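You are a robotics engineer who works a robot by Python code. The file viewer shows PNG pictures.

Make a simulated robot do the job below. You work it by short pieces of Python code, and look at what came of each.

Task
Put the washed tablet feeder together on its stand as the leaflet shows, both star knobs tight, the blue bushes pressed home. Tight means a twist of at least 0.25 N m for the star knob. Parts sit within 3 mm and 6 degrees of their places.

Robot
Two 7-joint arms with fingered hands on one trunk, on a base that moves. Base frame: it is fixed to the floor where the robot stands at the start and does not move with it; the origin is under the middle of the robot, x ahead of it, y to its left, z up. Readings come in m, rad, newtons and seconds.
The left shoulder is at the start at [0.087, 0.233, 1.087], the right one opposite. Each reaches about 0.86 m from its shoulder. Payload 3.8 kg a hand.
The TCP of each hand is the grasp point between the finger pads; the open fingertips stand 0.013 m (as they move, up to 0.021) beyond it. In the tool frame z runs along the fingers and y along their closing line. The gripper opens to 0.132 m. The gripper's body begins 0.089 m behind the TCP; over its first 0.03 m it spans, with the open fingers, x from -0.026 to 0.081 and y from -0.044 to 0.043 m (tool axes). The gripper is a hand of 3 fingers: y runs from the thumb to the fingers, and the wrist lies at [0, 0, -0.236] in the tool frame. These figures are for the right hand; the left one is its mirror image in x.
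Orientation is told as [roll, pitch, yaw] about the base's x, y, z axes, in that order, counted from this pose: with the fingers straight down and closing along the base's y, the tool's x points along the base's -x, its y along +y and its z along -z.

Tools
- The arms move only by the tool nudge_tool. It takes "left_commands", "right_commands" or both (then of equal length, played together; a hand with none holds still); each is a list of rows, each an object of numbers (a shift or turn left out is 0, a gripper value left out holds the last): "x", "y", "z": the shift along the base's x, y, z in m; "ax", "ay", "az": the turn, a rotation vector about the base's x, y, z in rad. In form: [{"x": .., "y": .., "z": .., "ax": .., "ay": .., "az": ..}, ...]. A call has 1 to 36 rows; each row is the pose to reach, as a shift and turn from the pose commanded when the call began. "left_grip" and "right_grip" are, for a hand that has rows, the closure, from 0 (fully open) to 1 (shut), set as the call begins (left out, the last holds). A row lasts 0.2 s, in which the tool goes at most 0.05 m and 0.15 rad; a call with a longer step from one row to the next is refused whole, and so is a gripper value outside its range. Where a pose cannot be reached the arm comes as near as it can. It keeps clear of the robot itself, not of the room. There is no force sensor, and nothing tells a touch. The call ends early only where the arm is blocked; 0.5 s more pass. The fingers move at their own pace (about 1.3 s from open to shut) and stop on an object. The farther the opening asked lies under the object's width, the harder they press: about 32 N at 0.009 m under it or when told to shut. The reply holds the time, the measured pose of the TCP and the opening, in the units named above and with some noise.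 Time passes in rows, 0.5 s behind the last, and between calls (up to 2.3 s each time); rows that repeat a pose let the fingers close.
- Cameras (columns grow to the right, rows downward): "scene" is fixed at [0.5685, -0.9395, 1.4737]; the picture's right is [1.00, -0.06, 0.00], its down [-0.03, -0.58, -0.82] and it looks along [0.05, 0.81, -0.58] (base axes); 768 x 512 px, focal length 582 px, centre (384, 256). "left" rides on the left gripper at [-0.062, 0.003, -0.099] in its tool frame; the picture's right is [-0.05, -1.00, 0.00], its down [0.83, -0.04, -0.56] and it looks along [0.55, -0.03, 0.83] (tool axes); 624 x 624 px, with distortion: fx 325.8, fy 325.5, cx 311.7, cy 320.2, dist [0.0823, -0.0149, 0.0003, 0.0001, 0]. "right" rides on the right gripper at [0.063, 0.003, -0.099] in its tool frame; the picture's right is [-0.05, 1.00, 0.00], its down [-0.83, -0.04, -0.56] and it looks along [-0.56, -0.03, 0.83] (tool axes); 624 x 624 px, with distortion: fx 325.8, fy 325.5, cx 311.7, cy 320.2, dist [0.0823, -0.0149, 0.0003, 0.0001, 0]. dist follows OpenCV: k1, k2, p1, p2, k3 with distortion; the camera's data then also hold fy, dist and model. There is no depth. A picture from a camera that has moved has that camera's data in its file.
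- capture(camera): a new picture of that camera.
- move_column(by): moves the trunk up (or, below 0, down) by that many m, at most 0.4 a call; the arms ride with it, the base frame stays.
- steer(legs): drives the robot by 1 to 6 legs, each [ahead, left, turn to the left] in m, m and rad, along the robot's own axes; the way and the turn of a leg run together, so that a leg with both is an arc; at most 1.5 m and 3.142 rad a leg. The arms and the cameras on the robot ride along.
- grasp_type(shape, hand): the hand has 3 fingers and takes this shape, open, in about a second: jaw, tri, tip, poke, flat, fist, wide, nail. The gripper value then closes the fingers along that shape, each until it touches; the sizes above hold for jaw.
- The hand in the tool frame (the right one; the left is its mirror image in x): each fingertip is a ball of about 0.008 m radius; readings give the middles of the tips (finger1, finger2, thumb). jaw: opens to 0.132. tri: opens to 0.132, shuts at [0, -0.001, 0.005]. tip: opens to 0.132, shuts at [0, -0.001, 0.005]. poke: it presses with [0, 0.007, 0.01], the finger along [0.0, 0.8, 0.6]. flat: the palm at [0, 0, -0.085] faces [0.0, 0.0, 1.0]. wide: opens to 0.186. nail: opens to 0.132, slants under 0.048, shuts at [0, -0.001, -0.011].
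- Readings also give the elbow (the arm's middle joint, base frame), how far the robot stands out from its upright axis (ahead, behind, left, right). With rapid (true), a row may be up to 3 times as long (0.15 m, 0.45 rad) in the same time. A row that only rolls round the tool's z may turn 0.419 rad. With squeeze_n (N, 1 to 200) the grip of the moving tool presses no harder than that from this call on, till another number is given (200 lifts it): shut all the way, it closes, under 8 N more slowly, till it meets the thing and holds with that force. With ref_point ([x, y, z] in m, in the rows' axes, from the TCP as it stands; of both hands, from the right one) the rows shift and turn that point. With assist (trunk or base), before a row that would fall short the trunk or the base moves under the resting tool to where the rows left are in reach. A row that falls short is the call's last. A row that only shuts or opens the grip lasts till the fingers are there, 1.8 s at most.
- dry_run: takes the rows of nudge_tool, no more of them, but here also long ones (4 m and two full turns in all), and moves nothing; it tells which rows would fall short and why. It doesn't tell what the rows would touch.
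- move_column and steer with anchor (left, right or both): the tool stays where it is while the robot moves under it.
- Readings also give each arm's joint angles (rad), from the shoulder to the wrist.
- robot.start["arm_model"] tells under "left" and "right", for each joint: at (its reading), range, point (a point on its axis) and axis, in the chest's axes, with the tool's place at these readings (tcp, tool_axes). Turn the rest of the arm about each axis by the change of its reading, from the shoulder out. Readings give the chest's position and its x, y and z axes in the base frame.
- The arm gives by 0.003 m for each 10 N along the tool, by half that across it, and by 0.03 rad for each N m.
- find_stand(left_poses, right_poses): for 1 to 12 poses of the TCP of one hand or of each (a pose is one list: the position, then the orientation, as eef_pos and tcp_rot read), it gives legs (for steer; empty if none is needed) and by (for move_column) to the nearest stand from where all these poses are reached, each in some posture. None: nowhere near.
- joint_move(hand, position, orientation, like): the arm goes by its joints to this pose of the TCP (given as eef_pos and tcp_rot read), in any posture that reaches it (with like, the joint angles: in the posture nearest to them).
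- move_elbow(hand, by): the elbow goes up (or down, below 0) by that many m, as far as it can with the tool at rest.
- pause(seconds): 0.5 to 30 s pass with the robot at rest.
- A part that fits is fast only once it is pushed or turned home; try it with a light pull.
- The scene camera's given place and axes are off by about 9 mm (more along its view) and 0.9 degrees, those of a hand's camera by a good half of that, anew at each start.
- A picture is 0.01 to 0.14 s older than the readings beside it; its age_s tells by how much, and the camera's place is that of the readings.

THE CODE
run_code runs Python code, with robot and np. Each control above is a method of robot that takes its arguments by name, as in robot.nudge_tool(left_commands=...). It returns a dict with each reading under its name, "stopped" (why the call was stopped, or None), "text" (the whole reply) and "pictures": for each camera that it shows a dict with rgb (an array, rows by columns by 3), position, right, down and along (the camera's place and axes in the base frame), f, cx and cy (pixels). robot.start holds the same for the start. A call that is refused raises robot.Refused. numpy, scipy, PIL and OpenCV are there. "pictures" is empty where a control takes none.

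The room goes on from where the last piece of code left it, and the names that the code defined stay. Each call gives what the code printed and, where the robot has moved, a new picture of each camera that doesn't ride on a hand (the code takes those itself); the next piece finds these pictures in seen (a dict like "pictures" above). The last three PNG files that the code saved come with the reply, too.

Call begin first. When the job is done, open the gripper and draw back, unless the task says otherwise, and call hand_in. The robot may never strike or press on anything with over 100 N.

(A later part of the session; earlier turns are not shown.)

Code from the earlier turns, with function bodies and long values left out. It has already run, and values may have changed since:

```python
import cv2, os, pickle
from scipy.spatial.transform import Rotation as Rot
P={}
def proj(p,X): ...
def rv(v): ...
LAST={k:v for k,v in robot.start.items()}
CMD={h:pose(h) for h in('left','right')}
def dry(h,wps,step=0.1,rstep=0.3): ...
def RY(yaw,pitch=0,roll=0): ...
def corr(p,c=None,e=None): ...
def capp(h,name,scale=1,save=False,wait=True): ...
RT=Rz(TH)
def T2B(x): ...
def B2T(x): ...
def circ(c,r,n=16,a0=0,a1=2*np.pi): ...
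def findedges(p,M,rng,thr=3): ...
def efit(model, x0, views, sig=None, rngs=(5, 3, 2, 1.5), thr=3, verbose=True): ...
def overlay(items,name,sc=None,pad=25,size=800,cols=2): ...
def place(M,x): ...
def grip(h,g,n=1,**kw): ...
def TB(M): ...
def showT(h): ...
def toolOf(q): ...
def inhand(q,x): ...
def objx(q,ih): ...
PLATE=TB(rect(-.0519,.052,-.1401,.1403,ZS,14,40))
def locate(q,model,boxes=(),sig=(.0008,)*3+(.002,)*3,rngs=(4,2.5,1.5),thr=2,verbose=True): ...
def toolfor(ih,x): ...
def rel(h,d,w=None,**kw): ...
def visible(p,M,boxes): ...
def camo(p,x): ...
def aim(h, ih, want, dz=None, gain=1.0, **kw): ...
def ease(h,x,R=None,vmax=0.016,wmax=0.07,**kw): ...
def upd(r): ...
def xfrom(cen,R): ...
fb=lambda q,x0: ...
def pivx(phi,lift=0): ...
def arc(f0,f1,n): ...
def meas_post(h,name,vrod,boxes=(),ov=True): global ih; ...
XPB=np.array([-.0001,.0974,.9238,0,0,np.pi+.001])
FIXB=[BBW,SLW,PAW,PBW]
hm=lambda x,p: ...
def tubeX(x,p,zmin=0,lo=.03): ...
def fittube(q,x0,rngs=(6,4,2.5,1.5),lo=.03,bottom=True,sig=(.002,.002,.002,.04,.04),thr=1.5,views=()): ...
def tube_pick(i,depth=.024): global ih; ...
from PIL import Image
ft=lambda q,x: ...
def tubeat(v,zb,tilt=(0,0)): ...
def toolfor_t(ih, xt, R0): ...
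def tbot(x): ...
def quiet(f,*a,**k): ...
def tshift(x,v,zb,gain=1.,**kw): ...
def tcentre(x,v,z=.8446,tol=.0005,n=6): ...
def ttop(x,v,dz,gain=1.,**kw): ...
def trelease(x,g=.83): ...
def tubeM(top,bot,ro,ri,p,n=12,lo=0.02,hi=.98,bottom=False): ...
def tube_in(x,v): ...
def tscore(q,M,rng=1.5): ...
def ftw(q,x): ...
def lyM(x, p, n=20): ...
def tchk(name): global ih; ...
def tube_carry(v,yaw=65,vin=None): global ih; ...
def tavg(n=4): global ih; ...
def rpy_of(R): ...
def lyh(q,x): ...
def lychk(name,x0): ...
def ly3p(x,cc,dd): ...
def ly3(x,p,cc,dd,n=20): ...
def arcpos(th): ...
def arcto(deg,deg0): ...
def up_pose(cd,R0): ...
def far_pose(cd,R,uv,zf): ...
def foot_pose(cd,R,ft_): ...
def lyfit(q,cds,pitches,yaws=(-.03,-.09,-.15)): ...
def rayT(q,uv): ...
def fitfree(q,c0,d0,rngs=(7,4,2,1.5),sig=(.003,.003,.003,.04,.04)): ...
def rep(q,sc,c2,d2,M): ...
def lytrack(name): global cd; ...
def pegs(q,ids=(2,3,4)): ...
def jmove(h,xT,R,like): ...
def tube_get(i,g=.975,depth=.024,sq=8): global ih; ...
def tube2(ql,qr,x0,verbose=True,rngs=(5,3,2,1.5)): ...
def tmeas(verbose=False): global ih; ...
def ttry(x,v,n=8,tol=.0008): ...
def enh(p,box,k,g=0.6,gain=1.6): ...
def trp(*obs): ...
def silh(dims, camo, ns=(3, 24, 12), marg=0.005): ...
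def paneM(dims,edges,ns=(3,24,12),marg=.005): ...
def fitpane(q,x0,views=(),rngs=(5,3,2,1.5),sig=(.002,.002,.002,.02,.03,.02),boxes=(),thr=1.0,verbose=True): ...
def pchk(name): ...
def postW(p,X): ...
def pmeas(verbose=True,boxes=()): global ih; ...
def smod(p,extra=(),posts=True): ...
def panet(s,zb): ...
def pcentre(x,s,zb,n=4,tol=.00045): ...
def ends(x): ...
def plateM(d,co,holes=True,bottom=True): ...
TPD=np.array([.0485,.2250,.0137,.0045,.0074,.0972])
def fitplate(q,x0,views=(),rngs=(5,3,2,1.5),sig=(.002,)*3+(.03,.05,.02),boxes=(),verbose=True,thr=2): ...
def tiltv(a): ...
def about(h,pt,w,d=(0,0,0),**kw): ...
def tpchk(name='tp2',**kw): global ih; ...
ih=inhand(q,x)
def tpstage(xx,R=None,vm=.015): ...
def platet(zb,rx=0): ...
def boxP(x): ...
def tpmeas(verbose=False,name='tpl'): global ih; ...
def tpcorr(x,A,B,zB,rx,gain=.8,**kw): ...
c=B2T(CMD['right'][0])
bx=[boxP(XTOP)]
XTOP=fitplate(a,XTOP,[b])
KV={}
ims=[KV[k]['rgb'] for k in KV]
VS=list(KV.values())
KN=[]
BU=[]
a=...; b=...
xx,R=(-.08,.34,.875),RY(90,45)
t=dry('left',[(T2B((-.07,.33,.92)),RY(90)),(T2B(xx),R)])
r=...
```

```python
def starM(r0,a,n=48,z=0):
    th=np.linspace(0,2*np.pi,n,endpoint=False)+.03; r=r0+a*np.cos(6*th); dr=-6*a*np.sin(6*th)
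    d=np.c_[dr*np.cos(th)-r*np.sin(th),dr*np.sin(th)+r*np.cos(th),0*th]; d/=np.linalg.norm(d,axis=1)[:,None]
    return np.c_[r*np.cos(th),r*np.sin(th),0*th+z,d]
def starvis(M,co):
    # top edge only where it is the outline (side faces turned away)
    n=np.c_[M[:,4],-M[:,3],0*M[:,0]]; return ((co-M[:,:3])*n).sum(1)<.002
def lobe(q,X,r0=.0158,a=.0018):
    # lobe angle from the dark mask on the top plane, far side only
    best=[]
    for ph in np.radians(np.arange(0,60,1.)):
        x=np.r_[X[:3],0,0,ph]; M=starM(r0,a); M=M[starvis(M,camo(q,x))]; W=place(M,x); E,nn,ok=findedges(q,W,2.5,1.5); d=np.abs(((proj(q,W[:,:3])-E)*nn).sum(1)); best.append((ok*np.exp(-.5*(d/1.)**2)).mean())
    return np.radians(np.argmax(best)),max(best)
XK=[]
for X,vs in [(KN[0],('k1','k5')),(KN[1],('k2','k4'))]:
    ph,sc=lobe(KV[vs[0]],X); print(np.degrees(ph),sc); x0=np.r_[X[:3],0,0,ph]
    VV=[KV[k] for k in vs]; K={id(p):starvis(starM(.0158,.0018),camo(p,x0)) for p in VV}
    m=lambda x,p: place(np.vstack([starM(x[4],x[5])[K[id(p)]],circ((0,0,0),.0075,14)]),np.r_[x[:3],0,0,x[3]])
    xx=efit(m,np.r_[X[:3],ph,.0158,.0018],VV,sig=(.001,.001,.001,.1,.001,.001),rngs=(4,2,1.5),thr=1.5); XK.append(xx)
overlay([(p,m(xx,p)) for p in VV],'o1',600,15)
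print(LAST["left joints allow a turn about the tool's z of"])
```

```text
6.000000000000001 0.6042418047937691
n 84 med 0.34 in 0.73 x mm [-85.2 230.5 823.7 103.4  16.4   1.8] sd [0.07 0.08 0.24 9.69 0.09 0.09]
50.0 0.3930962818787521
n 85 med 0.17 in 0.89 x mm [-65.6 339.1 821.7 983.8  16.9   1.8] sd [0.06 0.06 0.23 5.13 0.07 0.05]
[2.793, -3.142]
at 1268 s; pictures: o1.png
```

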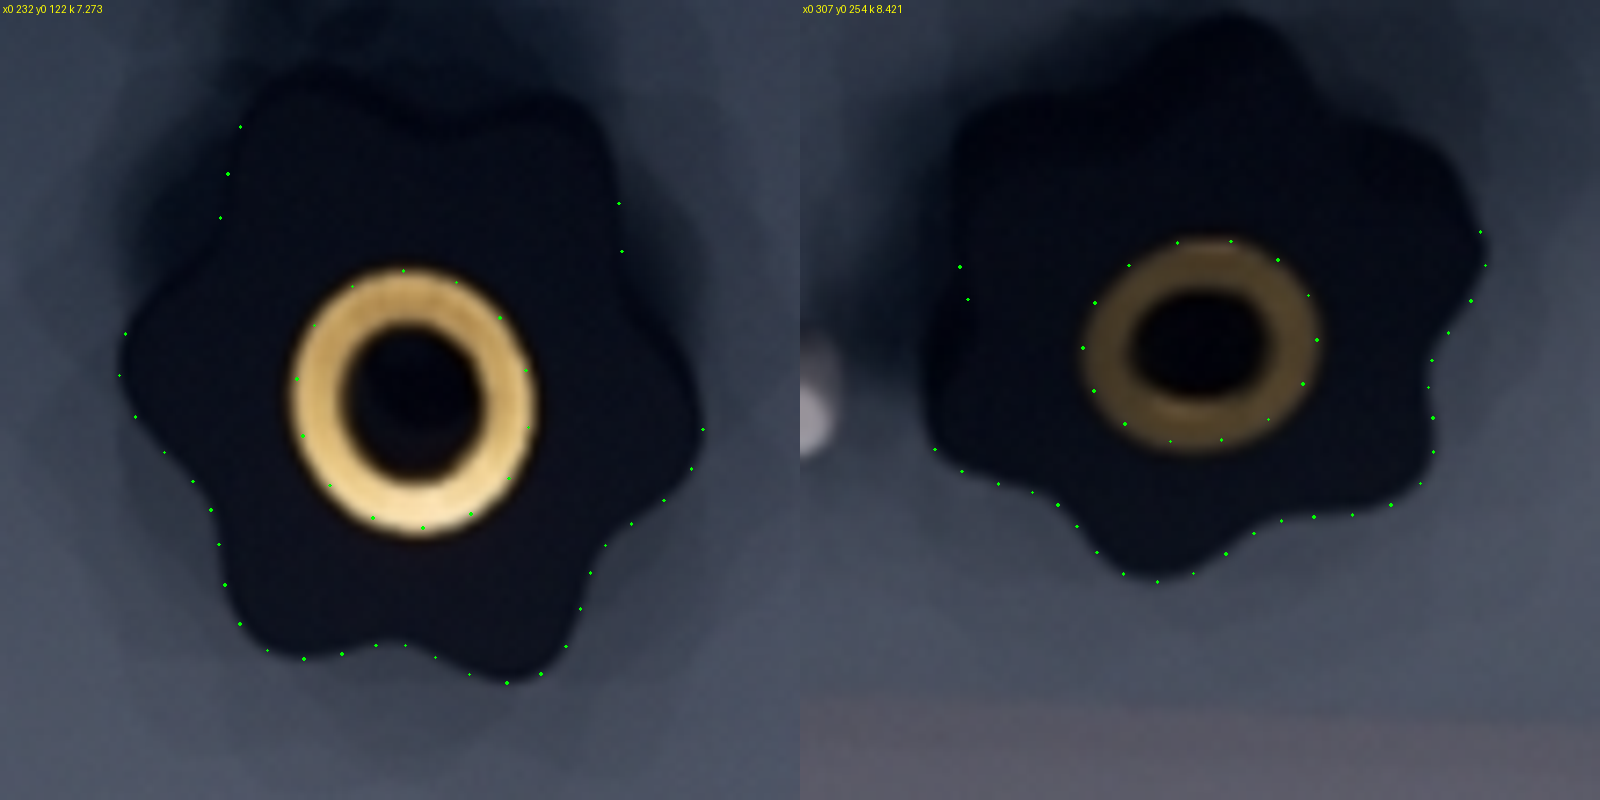

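```python
KR0,KA=.0164,.0018
def knobM(co):
    S=starM(KR0,KA); return np.vstack([circ((0,0,0),.0044,12),circ((0,0,0),.0075,16),S[starvis(S,co)]])
def fitknob(q,x0,views=(),rngs=(6,4,2,1.5),sig=(.002,.002,.002,.01,.01,.08),verbose=True):
    VV=[q]+list(views); MM={id(p):knobM(camo(p,x0)) for p in VV}; R0=rv(x0[3:6])
    def pose(e): return np.r_[x0[:3]+e[:3],Rot.from_matrix(rv([e[3],e[4],0])@R0@rv([0,0,e[5]])).as_rotvec()]
    e=efit(lambda e,p: place(MM[id(p)],pose(e)),np.zeros(6),VV,sig=sig,rngs=rngs,thr=1.5,verbose=verbose); x=pose(e); fitknob.ov=[(p,place(MM[id(p)],x)) for p in VV]; return x
def kyaw(x):
    R=rv(x[3:6]); return np.degrees(np.arctan2(R[1,0],R[0,0]))
def ktilt(x): return np.cross([0,0,1],rv(x[3:6])[:,2])[:2]
def knob_pick(xk,psi):
    global ih
    quiet(ease,'left',(xk[0],xk[1],.90),RY(psi),vmax=.03,wmax=.12,grip=.62)
    quiet(ease,'left',(xk[0],xk[1],.845),vmax=.015); r=robot.pause(seconds=.6); upd(r)
    q=corr(capp('left','kp')); x=fitknob(q,xk,sig=(.002,.002,.001,.003,.003,.08)); dps=(kyaw(x)-(psi+90)+30)%60-30; print('yaw off',dps)
    ih=inhand(q,x); Rn=RY(psi+dps); xT=x[:3]-RT.T@Rn@np.array([0,.0012,-.0012])
    quiet(ease,'left',xT+[0,0,.004],Rn,vmax=.008); r=robot.pause(seconds=.6); upd(r)
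    q=corr(capp('left','kp')); x=fitknob(q,x,sig=(.002,.002,.001,.003,.003,.05)); ih=inhand(q,x); print(np.round(ih[0]*1000,1))
    aim('left',ih,(0,.0012,-.0018),gain=.9,step=.002); r=robot.pause(seconds=.6); upd(r)
    q=corr(capp('left','kp')); x=fitknob(q,x,sig=(.002,.002,.001,.003,.003,.05)); ih=inhand(q,x); print(np.round(ih[0]*1000,1)); return q,x
quiet(ease,'left',(-.07,.30,.92),RY(90),vmax=.03,wmax=.1)
q,x=knob_pick(np.r_[XK[0][:2],.823,0,0,XK[0][3]],96)
overlay(fitknob.ov,'o1',700,90)
```

```text
n 54 med 0.36 in 0.8 x mm [ -0.6  -0.5  -0.1   2.5   0.7 -17. ] sd [ 0.09  0.35  0.5   8.14  3.17 10.84]
yaw off -1.047875744368696
n 54 med 0.34 in 0.69 x mm [ 0.3  0.2  0.9 16.9  0.6  1.6] sd [ 0.09  0.36  0.51 10.14  3.1   7.74]
[-0.1  1.5  1.7]
left T [-0.0832  0.23    0.8227] cmd [-0.0848  0.2302  0.8226] rot err [ 0.004  0.002 -0.004] gap 0.0499 tips [[-11.7, 32.6, 5.1], [12.7, 32.7, 5.4], [-0.2, -33.5, 4.3]]
n 54 med 0.37 in 0.67 x mm [-0.2 -0.1 -0.4  0.5  0.4  2.9] sd [0.08 0.28 0.33 2.99 3.01 8.08]
[-0.1  1.6 -0.7]
at 1280 s; pictures: scene, o1.png
```

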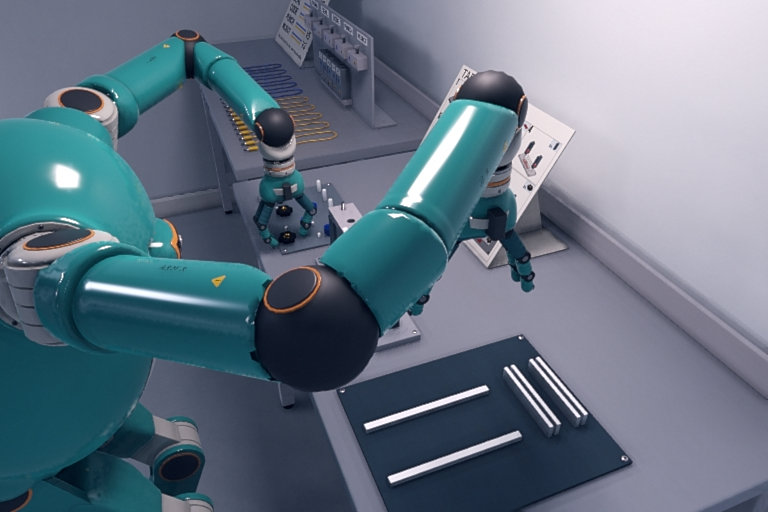

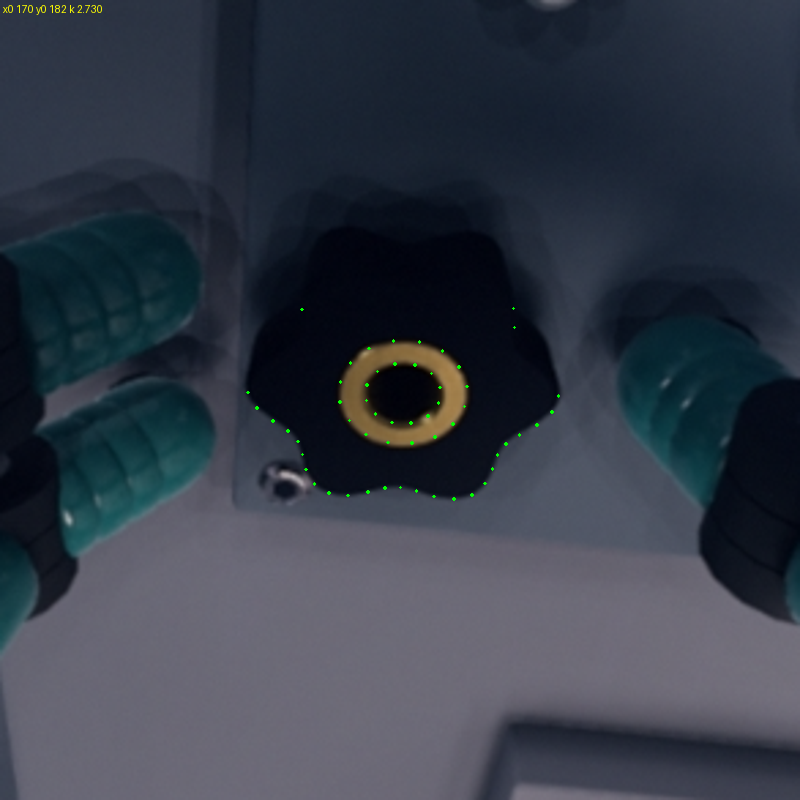

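```python
def knobM(co):
    S=starM(KR0,KA,z=-.0006); return np.vstack([circ((0,0,0),.0044,12),circ((0,0,0),.0075,16),S[starvis(S,co)]])
def kchk(name='kp',**kw):
    global ih
    r=robot.pause(seconds=.5); upd(r); q=corr(capp('left',name)); x=fitknob(q,objx(q,ih),verbose=False,**kw); i2=inhand(q,x); kchk.q=q
    print('pos',np.round(x[:3]*1000,1),'tilt',np.round(ktilt(x)*1000),'yaw',round(kyaw(x),1),'ih',np.round(i2[0]*1000,1),'gap',LAST['left_finger_gap']); ih=i2; return x
quiet(rel,'left',(0,0,-.0014))
grip('left',1,squeeze_n=22); x=kchk(); print(LAST['left_fingertips'])
quiet(ease,'left',B2T(CMD['left'][0])+[0,0,.015],vmax=.005); x=kchk()
overlay(fitknob.ov,'o1',700,90)
```

```text
pos [-86.1 230.3 824.5] tilt [19.  2.] yaw 4.8 ih [-0.   2.3 -3.1] gap 0.0308
[[-0.0117, 0.0234, 0.005], [0.0119, 0.0237, 0.0051], [-0.0001, -0.0225, 0.0034]]
pos [-86.6 229.5 839.6] tilt [19.  2.] yaw 4.9 ih [-0.2  2.3 -3.3] gap 0.0308
at 1285 s; pictures: scene, o1.png
```

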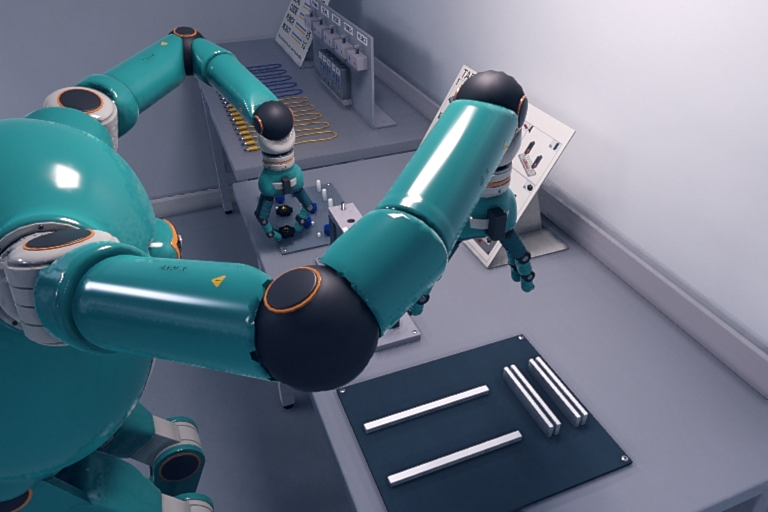

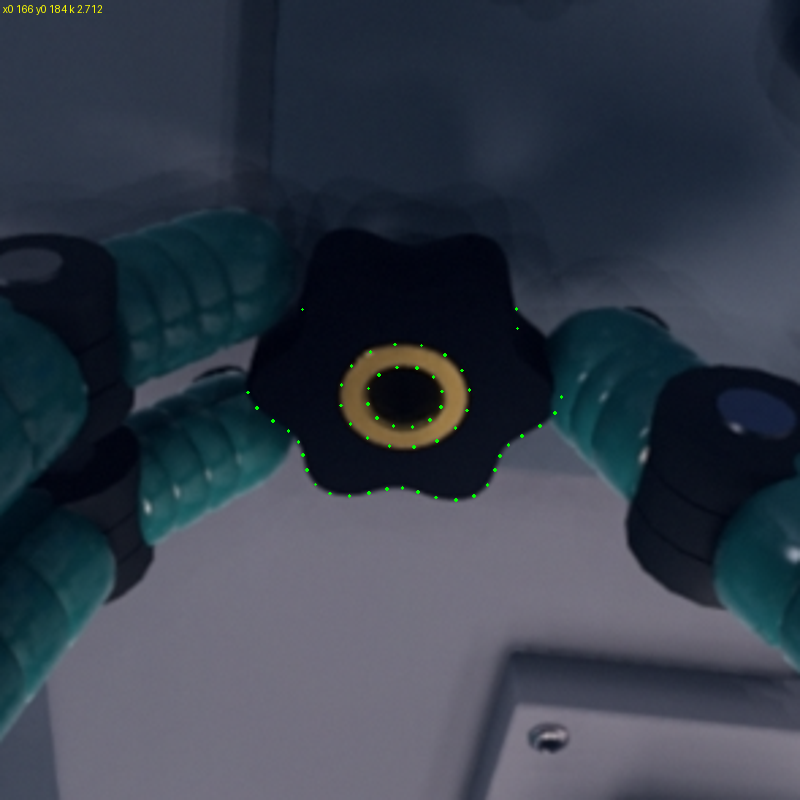

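```python
ih=(ih[0],toolOf(kchk.q)[1].T@RT@rv([0,0,np.radians(kyaw(x))]))
SK=(.001,.001,.0015,.002,.002,.05)
for xx,vm in [((-.06,.215,.86),.01),((-.02,.185,.885),.012),((0,.175,.93),.014),((0,.165,.978),.014)]:
    z0=ih[0].copy(); quiet(ease,'left',xx,vmax=vm); x=kchk(sig=SK)
    if np.linalg.norm(ih[0]-z0)>.0015 or LAST['left_finger_gap']<.025: overlay(fitknob.ov,'o1',700,90); raise Exception('slipped')
KH=.0185
XTOP=np.array([-.0002,.0001,.9376,0,0,0]); TOPB=boxP(XTOP)
def kbox(x): return place(np.array([[a*.0165*c,b*.0165*c,z,0,0,1] for (a,b,c) in [(1,0,1.15),(-1,0,1.15),(0,1,1.15),(0,-1,1.15),(1,1,.82),(1,-1,.82),(-1,1,.82),(-1,-1,.82)] for z in (0,-KH)]),x)
KPL=[]; BPL=[]
def topmod(p,extra=()):
    ex=list(extra)+KPL+BPL; M=plateM(TPD+[0,0,0,0,.0001,0],camo(p,XTOP)); M=M[~((np.abs(np.abs(M[:,1])-.0972)<.006)&(np.abs(M[:,0])<.006))]
    return np.vstack([visible(p,place(M,XTOP),ex),visible(p,PLATE,FIXB+[TOPB,place(np.array([[a*.02,b*.085,z,0,0,1] for a in(1,-1) for b in(1,-1) for z in(0,-.08)]),[0,0,.924,0,0,0])]+ex)])
def kmeas(name='km',verbose=False,**kw):
    global ih
    x0=quiet(kchk,name,sig=SK); q=kchk.q
    a=locate(q,lambda p: topmod(p,[kbox(x0)]),sig=(.001,)*3+(.002,)*3,rngs=(5,3,2,1.5),verbose=verbose); x=objx(a,ih); kmeas.ov=[(a,np.vstack([locate.M,place(knobM(camo(a,x)),x)]))]; kmeas.a=a
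    print('knob',np.round(x[:3]*1000,2),'tilt',np.round(ktilt(x)*1000),'yaw',round(kyaw(x),1),'ih',np.round(ih[0]*1000,1),'gap',LAST['left_finger_gap'],'tcp z',round(B2T(toolOf(a)[0])[2]*1000,1)); return x
xt=np.array([0,.0972,.951+KH+.008,0,0,np.radians(kyaw(x))]); xT,R=toolfor(ih,xt)
quiet(ease,'left',xT,R,vmax=.012); x=kmeas(verbose=True)
overlay(kmeas.ov,'o1',900,10)
```

```text
pos [-61.5 214.5 862.4] tilt [1. 0.] yaw 4.8 ih [ 0.2  2.3 -2.6] gap 0.0308
pos [-21.2 185.  886.9] tilt [1. 1.] yaw 5.4 ih [ 0.4  2.  -2.5] gap 0.0309
pos [ -1.5 173.7 932.7] tilt [1. 1.] yaw 5.5 ih [ 0.6  2.  -2.3] gap 0.0309
pos [ -0.8 163.9 980.4] tilt [2. 0.] yaw 5.3 ih [ 0.9  2.  -1.9] gap 0.0309
loc n 146 med 0.12 e [ 0.7 -0.4  1.   0.   0.6  0.5] sd [0.27 0.14 0.14 0.73 0.97 0.9 ]
knob [  0.71  97.33 978.06] tilt [3. 2.] yaw 5.7 ih [ 0.6  2.  -2.3] gap 0.0309 tcp z 975.8
at 1300 s; pictures: scene, o1.png
```

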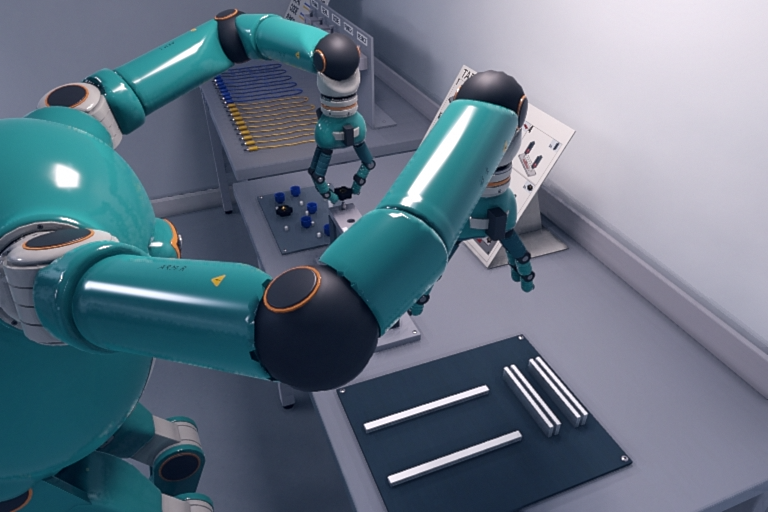

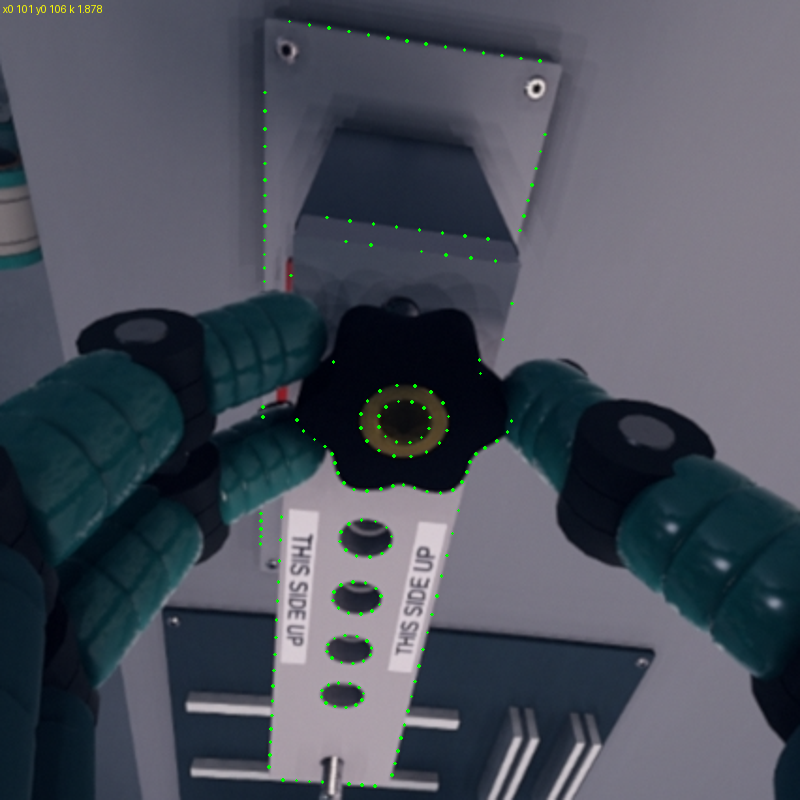

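```python
Ro=RY(28,-10,25); xo=np.array([-.125,-.035,.93])
w=[(T2B((-.04,-.30,1.02)),RY(-30)),(T2B((-.10,-.25,1.0)),RY(10,-5,15)),(T2B((-.13,-.14,.96)),Ro),(T2B(xo),Ro)]
t=dry('right',w); print(t[:200])
if t.startswith('every'):
    for a,R in w: quiet(ease,'right',B2T(a),R,vmax=.04,wmax=.12,grip=0)
    x=kmeas(); qo=corr(capp('right','ko'))
    def sidecrop(q,pt,hw=40,k=9,g=.6,gain=1.5):
        u0=proj(q,T2B(pt)[None])[0]; u1=proj(q,T2B(np.array(pt)+[0,0,.01])[None])[0]; ang=np.degrees(np.arctan2(*(u1-u0)[::-1]))+90
        M=cv2.getRotationMatrix2D((float(u0[0]),float(u0[1])),ang,k); M[:,2]+=hw*k-u0
        im=cv2.warpAffine(q['rgb'],M,(2*hw*k,2*hw*k),flags=cv2.INTER_CUBIC).astype(float)/255; return (np.clip(gain*im**g-.2,0,1)*255).astype(np.uint8)
    Image.fromarray(qo['rgb']).save('now0.png'); Image.fromarray(sidecrop(qo,(0,.097,.955))).save('o1.png')
```

```text
every row is in reach
right fingertips at the last pose, as now bent (base frame): [[0.413, -0.134, 0.952], [0.429, -0.117, 0.956], [0.526, -0.214, 0.894]]
knob [  1.7   97.88 978.57] tilt [ 3. 37.] yaw 5.1 ih [ 0.1  0.9 -2.8] gap 0.0304 tcp z 975.8
at 1310 s; pictures: scene, now0.png, o1.png
```

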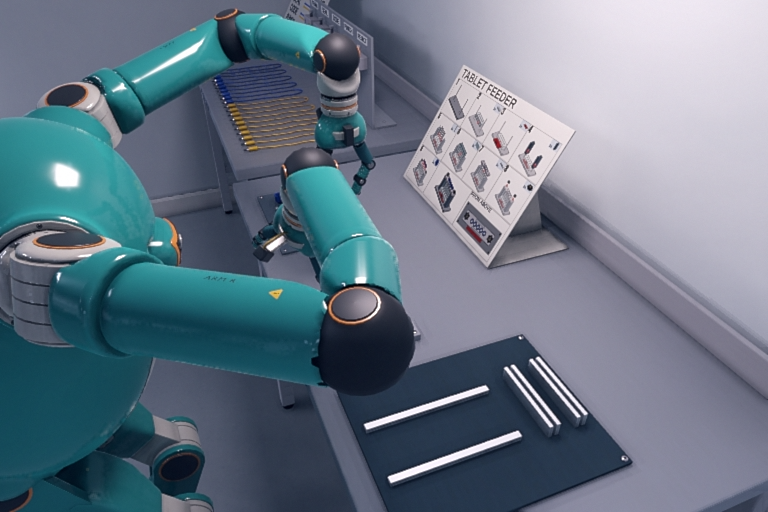

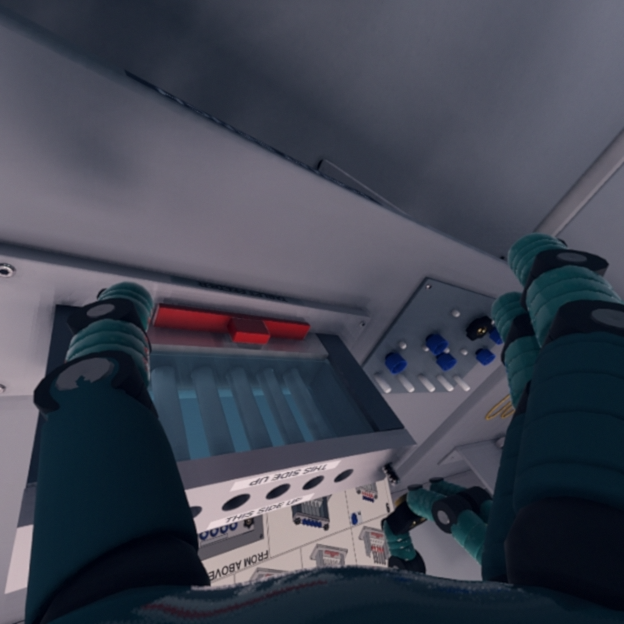

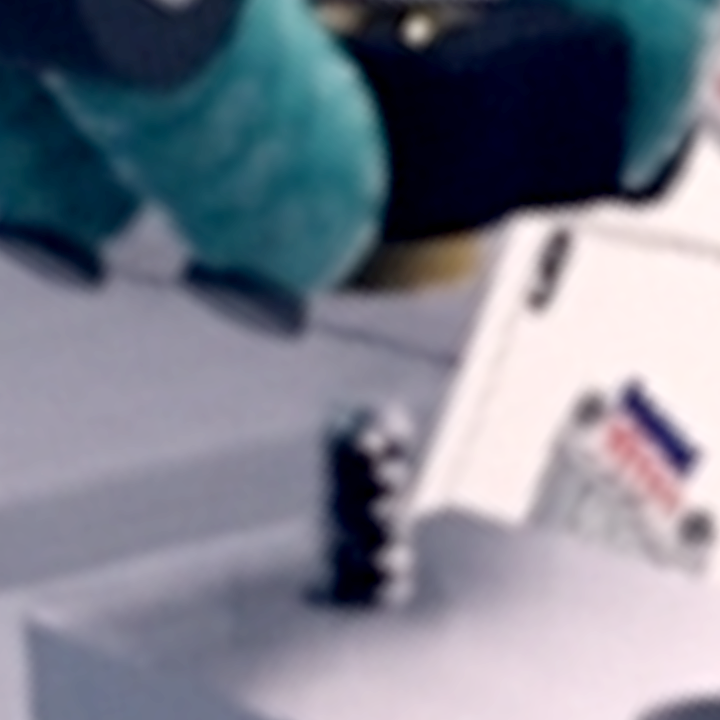

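```python
a_=enh(P['kp'],(250,265,390,385),5,.5,1.8); b_=enh(P['km'],(250,265,390,385),5,.5,1.8)
W_=Image.new('RGB',(1400,600)); W_.paste(a_,(0,0)); W_.paste(b_,(700,0)); W_.save('o1.png')
x=fitknob(kchk.q,objx(kchk.q,ih),sig=(.001,.001,.001,.05,.05,.05)); print(ktilt(x),inhand(kchk.q,x)[0],LAST['left_fingertips']); overlay(fitknob.ov,'o2',600,30)
```

```text
n 50 med 0.18 in 0.8 x mm [ 0.   0.   0.  -0.8  2.1 -0.6] sd [0.07 0.24 0.33 7.83 7.76 6.06]
[0.0018 0.0388] [ 0.0001  0.0009 -0.0028] [[-0.0122, 0.0219, 0.0049], [0.0118, 0.0238, 0.0042], [0.0011, -0.0243, 0.0041]]
at 1310 s; pictures: o1.png, o2.png
```

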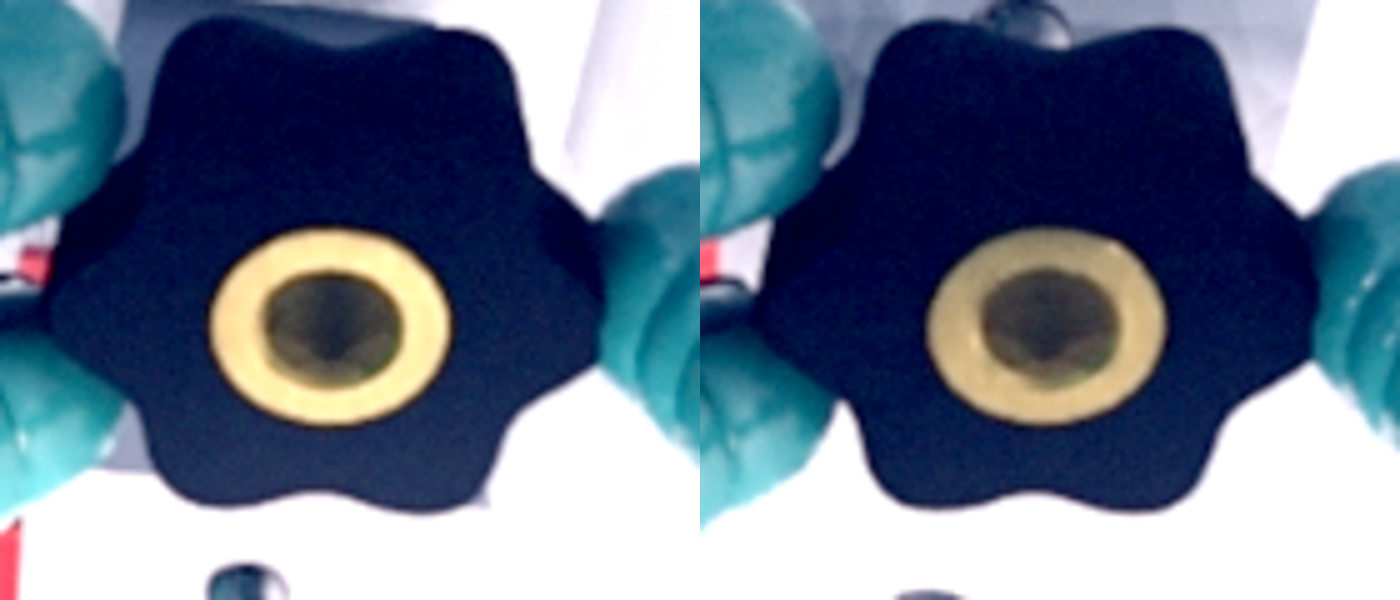

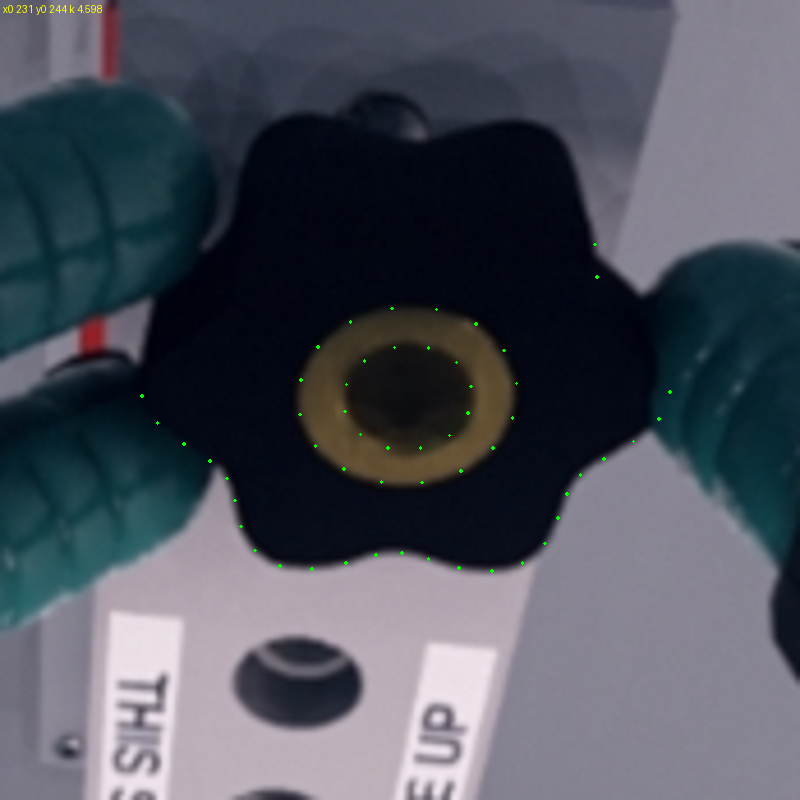

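```python
def kfix():
    # the knob sits midway between the two fingers, square to the hand
    global ih
    cam=toolOf(kchk.q)[1].T@(kchk.q['position']-toolOf(kchk.q)[0]); d=ih[0]-cam; p=cam+d*(-cam[0]/d[0])
    ex=ih[1][:,0]; a=np.arctan2(ex[1],ex[0]); ih=(p,rv([0,0,a])@np.diag([1,-1,-1.]))
_kchk=kchk
def kmeas(name='km',verbose=False,fix=True):
    global ih
    x0=quiet(kchk,name,sig=SK); q=kchk.q
    if fix: kfix()
    a=locate(q,lambda p: topmod(p,[kbox(x0)]),sig=(.001,)*3+(.002,)*3,rngs=(5,3,2,1.5),verbose=verbose); x=objx(a,ih); kmeas.ov=[(a,np.vstack([locate.M,place(knobM(camo(a,x)),x)]))]; kmeas.a=a
    print('knob',np.round(x[:3]*1000,2),'tilt',np.round(ktilt(x)*1000),'yaw',round(kyaw(x),1),'ih',np.round(ih[0]*1000,1),'gap',LAST['left_finger_gap'],'tcp z',round(B2T(toolOf(a)[0])[2]*1000,1),'cmd',round(B2T(CMD['left'][0])[2]*1000,1)); return x
kfix(); x=kmeas()
def kcentre(x,rod,z,tol=.0005,n=5):
    for k in range(n):
        e=np.r_[rod,z]-x[:3]
        if np.linalg.norm(e[:2])<tol and abs(e[2])<.0012: return x,True
        quiet(rel,'left',e*[.75,.75,1],step=.002); x=kmeas()
    return x,False
RB=np.array([0,.0971]); RA=np.array([-.0002,-.0971])
x,ok=kcentre(x,RB,.951+KH+.002); print(ok)
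ims=[sidecrop(corr(capp('right','ko')),(0,.097,.953),30,8)]
for k in range(3):
    quiet(rel,'left',(0,0,-.002),step=.001); x=kmeas(); ims.append(sidecrop(corr(capp('right','ko')),(0,.097,.953),30,8))
Image.fromarray(np.hstack(ims)).save('o1.png')
```

```text
knob [  1.65  97.98 978.75] tilt [3. 2.] yaw 5.0 ih [ 0.   0.9 -2.9] gap 0.0304 tcp z 975.8 cmd 975.6
knob [  0.7   97.96 972.04] tilt [3. 2.] yaw 5.0 ih [ 0.   1.1 -3.1] gap 0.0307 tcp z 969.0 cmd 968.4
knob [  0.66  97.95 970.92] tilt [3. 2.] yaw 5.0 ih [ 0.   1.1 -3.1] gap 0.0307 tcp z 967.8 cmd 967.9
knob [  0.36  96.99 971.84] tilt [3. 3.] yaw 5.0 ih [ 0.   1.1 -3.1] gap 0.0307 tcp z 968.8 cmd 968.4
True
knob [ -2.18  97.02 971.31] tilt [3. 2.] yaw 4.0 ih [ 0.   1.9 -4.1] gap 0.0303 tcp z 967.2 cmd 966.4
knob [ -2.4   96.85 971.75] tilt [3. 1.] yaw 3.7 ih [ 0.  2. -5.] gap 0.0303 tcp z 966.7 cmd 964.4
knob [ -2.3   96.56 971.83] tilt [3. 0.] yaw 3.8 ih [ 0.   2.1 -5.4] gap 0.0303 tcp z 966.5 cmd 962.4
at 1324 s; pictures: scene, o1.png
```

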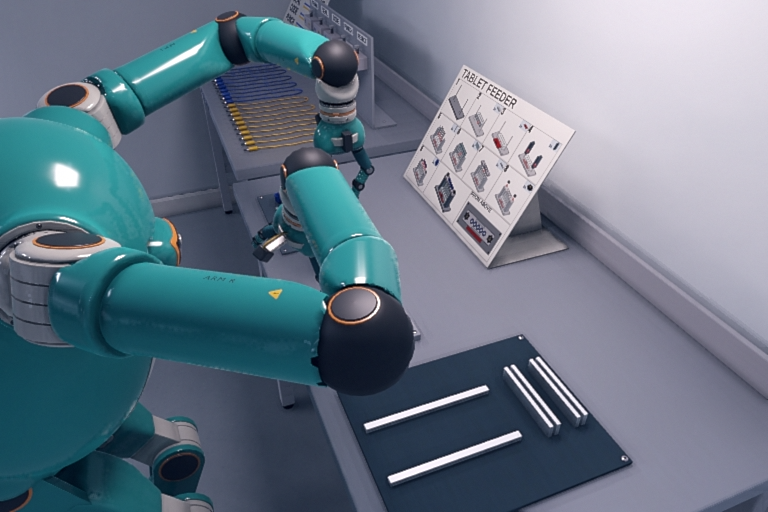

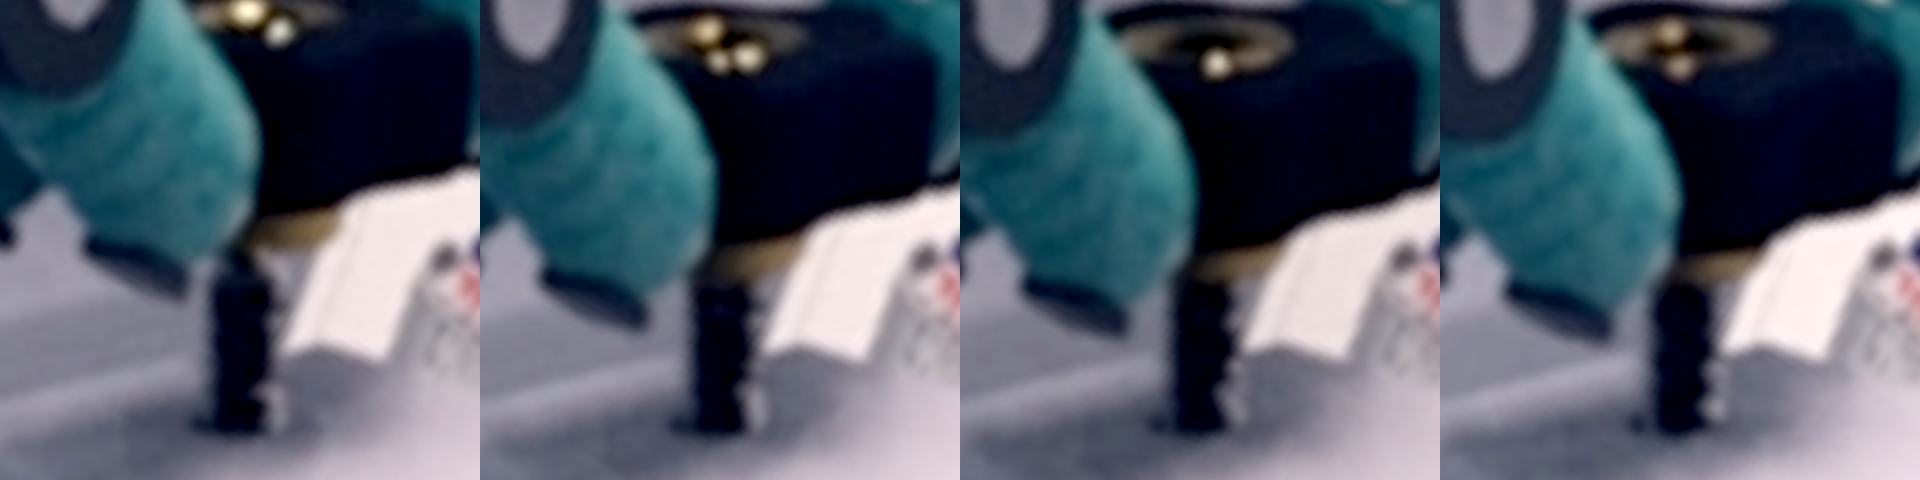

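```python
quiet(rel,'left',(0,0,.003),step=.001)
def kfree(verbose=True):
    global ih
    r=robot.pause(seconds=.5); upd(r); q=corr(capp('left','km')); qo=corr(capp('right','ko')); x0=objx(q,ih); kchk.q=q
    a=locate(q,lambda p: topmod(p,[kbox(x0)]),sig=(.001,)*3+(.002,)*3,rngs=(5,3,2,1.5),verbose=verbose)
    b=locate(qo,lambda p: np.vstack([topmod(p,[kbox(x0)]),visible(p,postW(p,XPB),[TOPB])]),sig=(.001,)*3+(.003,)*3,rngs=(5,3,2,1.5),verbose=verbose); Mb=locate.M
    x0=objx(a,ih); R0=rv(x0[3:6]); MA=knobM(camo(a,x0))
    co=camo(b,x0); an=np.arctan2(co[1],co[0]); S=starM(KR0,KA,z=-.0006); n=np.c_[S[:,4],-S[:,3],0*S[:,0]]; fr=((co-S[:,:3])*n).sum(1)>.05
    Sb=starM(KR0,KA,z=-KS)
    MB=np.vstack([circ((0,0,0),.0075,16),Sb[fr&(np.hypot(Sb[:,0],Sb[:,1])>KR0)],circ((0,0,-KH),KHR,8,an-1.2,an+1.2)])
    MM={'left':MA,'right':MB}
    def pose(e): return np.r_[x0[:3]+e[:3],Rot.from_matrix(rv([e[3],e[4],0])@R0@rv([0,0,e[5]])).as_rotvec()]
    e=efit(lambda e,p: place(MM[p['h']],pose(e)),np.zeros(6),[a,b],sig=(.002,.002,.002,.06,.06,.08),rngs=(6,4,2,1.5),thr=1.5,verbose=verbose); x=pose(e)
    kfree.ov=[(p,place(MM[p['h']],x)) for p in (a,b)]; kfree.b=b; ih=inhand(a,x); kmeas.a=a
    print('knob',np.round(x[:3]*1000,2),'foot',np.round((x[:3]-KH*rv(x[3:6])[:,2])*1000,1),'tilt',np.round(ktilt(x)*1000),'yaw',round(kyaw(x),1),'ih',np.round(ih[0]*1000,1),'tcp',np.round(B2T(toolOf(a)[0])*1000,1),'cmd',np.round(B2T(CMD['left'][0])*1000,1)); return x
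KS=.0125; KHR=.008
ih=(np.array([0,.0015,-.0035]),ih[1])
x=kfree(); overlay(kfree.ov,'o1',700,25)
```

```text
loc n 154 med 0.14 e [ 0.3 -0.1  1.1  0.4  0.3  0.8] sd [0.24 0.12 0.14 0.66 0.89 0.88]
loc n 174 med 0.17 e [-1.3 -1.1 -0.8  1.1 -4.4  0.4] sd [0.31 0.27 0.23 1.09 1.38 1.18]
n 74 med 0.23 in 0.72 x mm [-0.4 -1.7 -0.5 33.7  7.6  2.7] sd [0.06 0.08 0.08 5.66 7.52 7.61]
knob [ -1.54  95.11 969.86] foot [ -1.7  95.8 951.4] tilt [37. 11.] yaw 3.9 ih [ 1.6  2.  -3. ] tcp [  0.4  96.9 966.8] cmd [ -0.4  96.4 965.4]
at 1326 s; pictures: scene, o1.png
```

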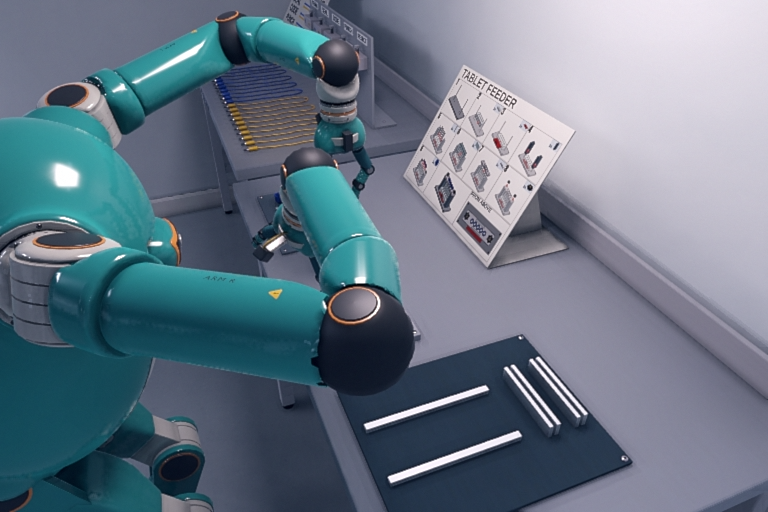

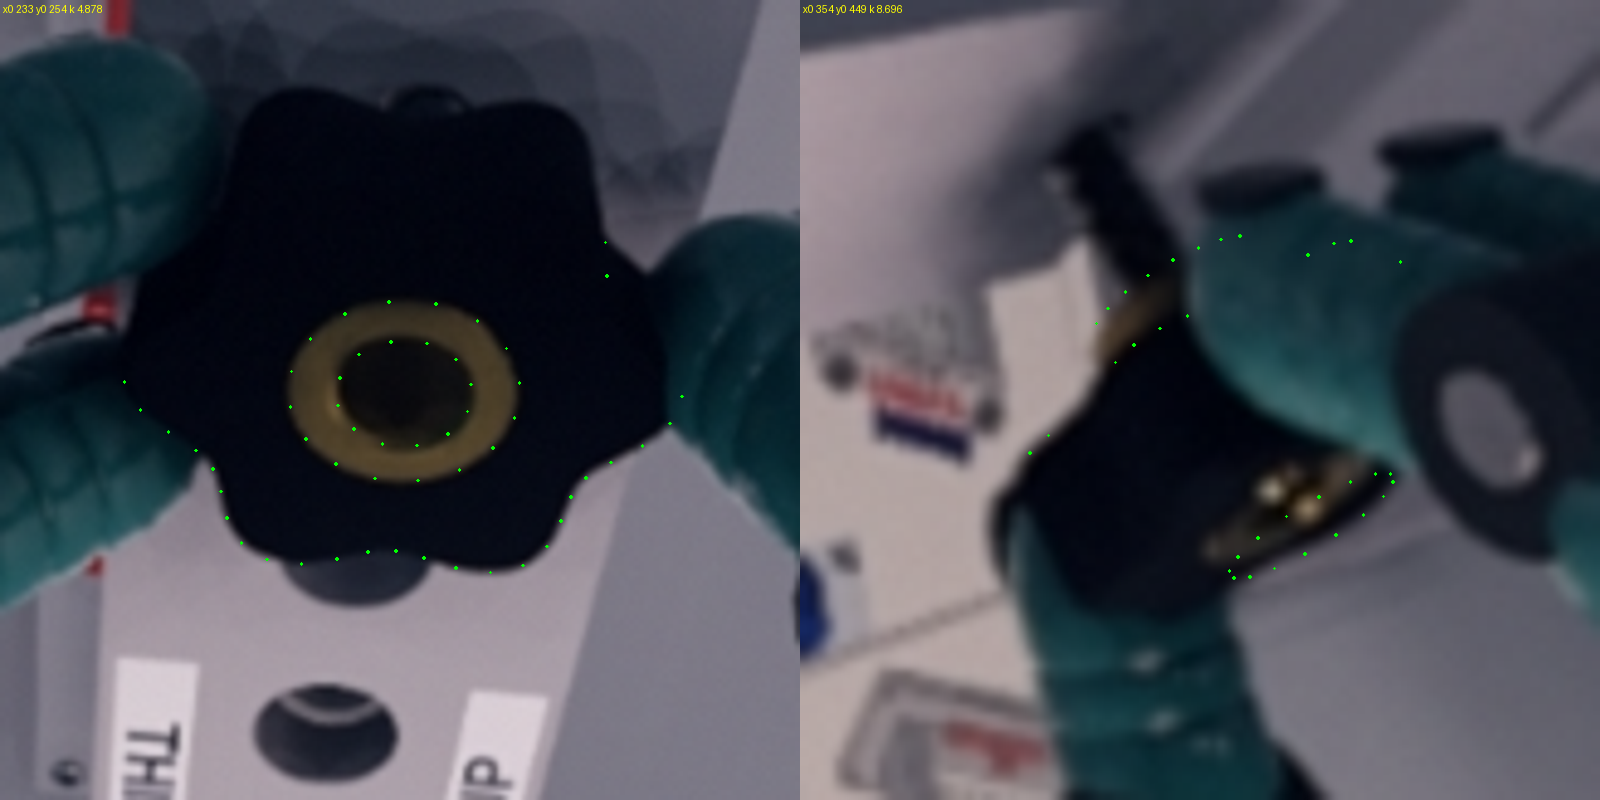

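```python
ims=[]
def sv(): ims.append(sidecrop(kfree.b,(0,.097,.957),30,8))
sv()
for k in range(3):
    ft_=x[:3]-.012*rv(x[3:6])[:,2]; e=RB-ft_[:2]
    if np.linalg.norm(e)<.0005: break
    quiet(rel,'left',(e[0]*.7,e[1]*.7,0),step=.0006); x=kfree(False); sv()
Image.fromarray(np.hstack(ims)).save('o2.png'); overlay(kfree.ov,'o1',700,25)
```

```text
knob [ -0.92  95.75 969.89] foot [ -1.1  96.3 951.4] tilt [27. 10.] yaw 4.0 ih [ 1.7  2.  -3. ] tcp [  0.9  97.6 966.8] cmd [  0.8  97.4 965.4]
knob [  0.67  97.91 968.03] foot [  0.4  98.  949.5] tilt [ 5. 17.] yaw 4.2 ih [ 1.6  1.1 -2.2] tcp [  1.7  99.6 965.9] cmd [  1.5  98.2 965.4]
knob [  0.74  96.58 969.3 ] foot [  0.2  96.8 950.8] tilt [14. 31.] yaw 3.7 ih [ 1.4  1.1 -2.5] tcp [  1.7  98.  966.8] cmd [  1.2  97.6 965.4]
at 1334 s; pictures: scene, o2.png, o1.png
```

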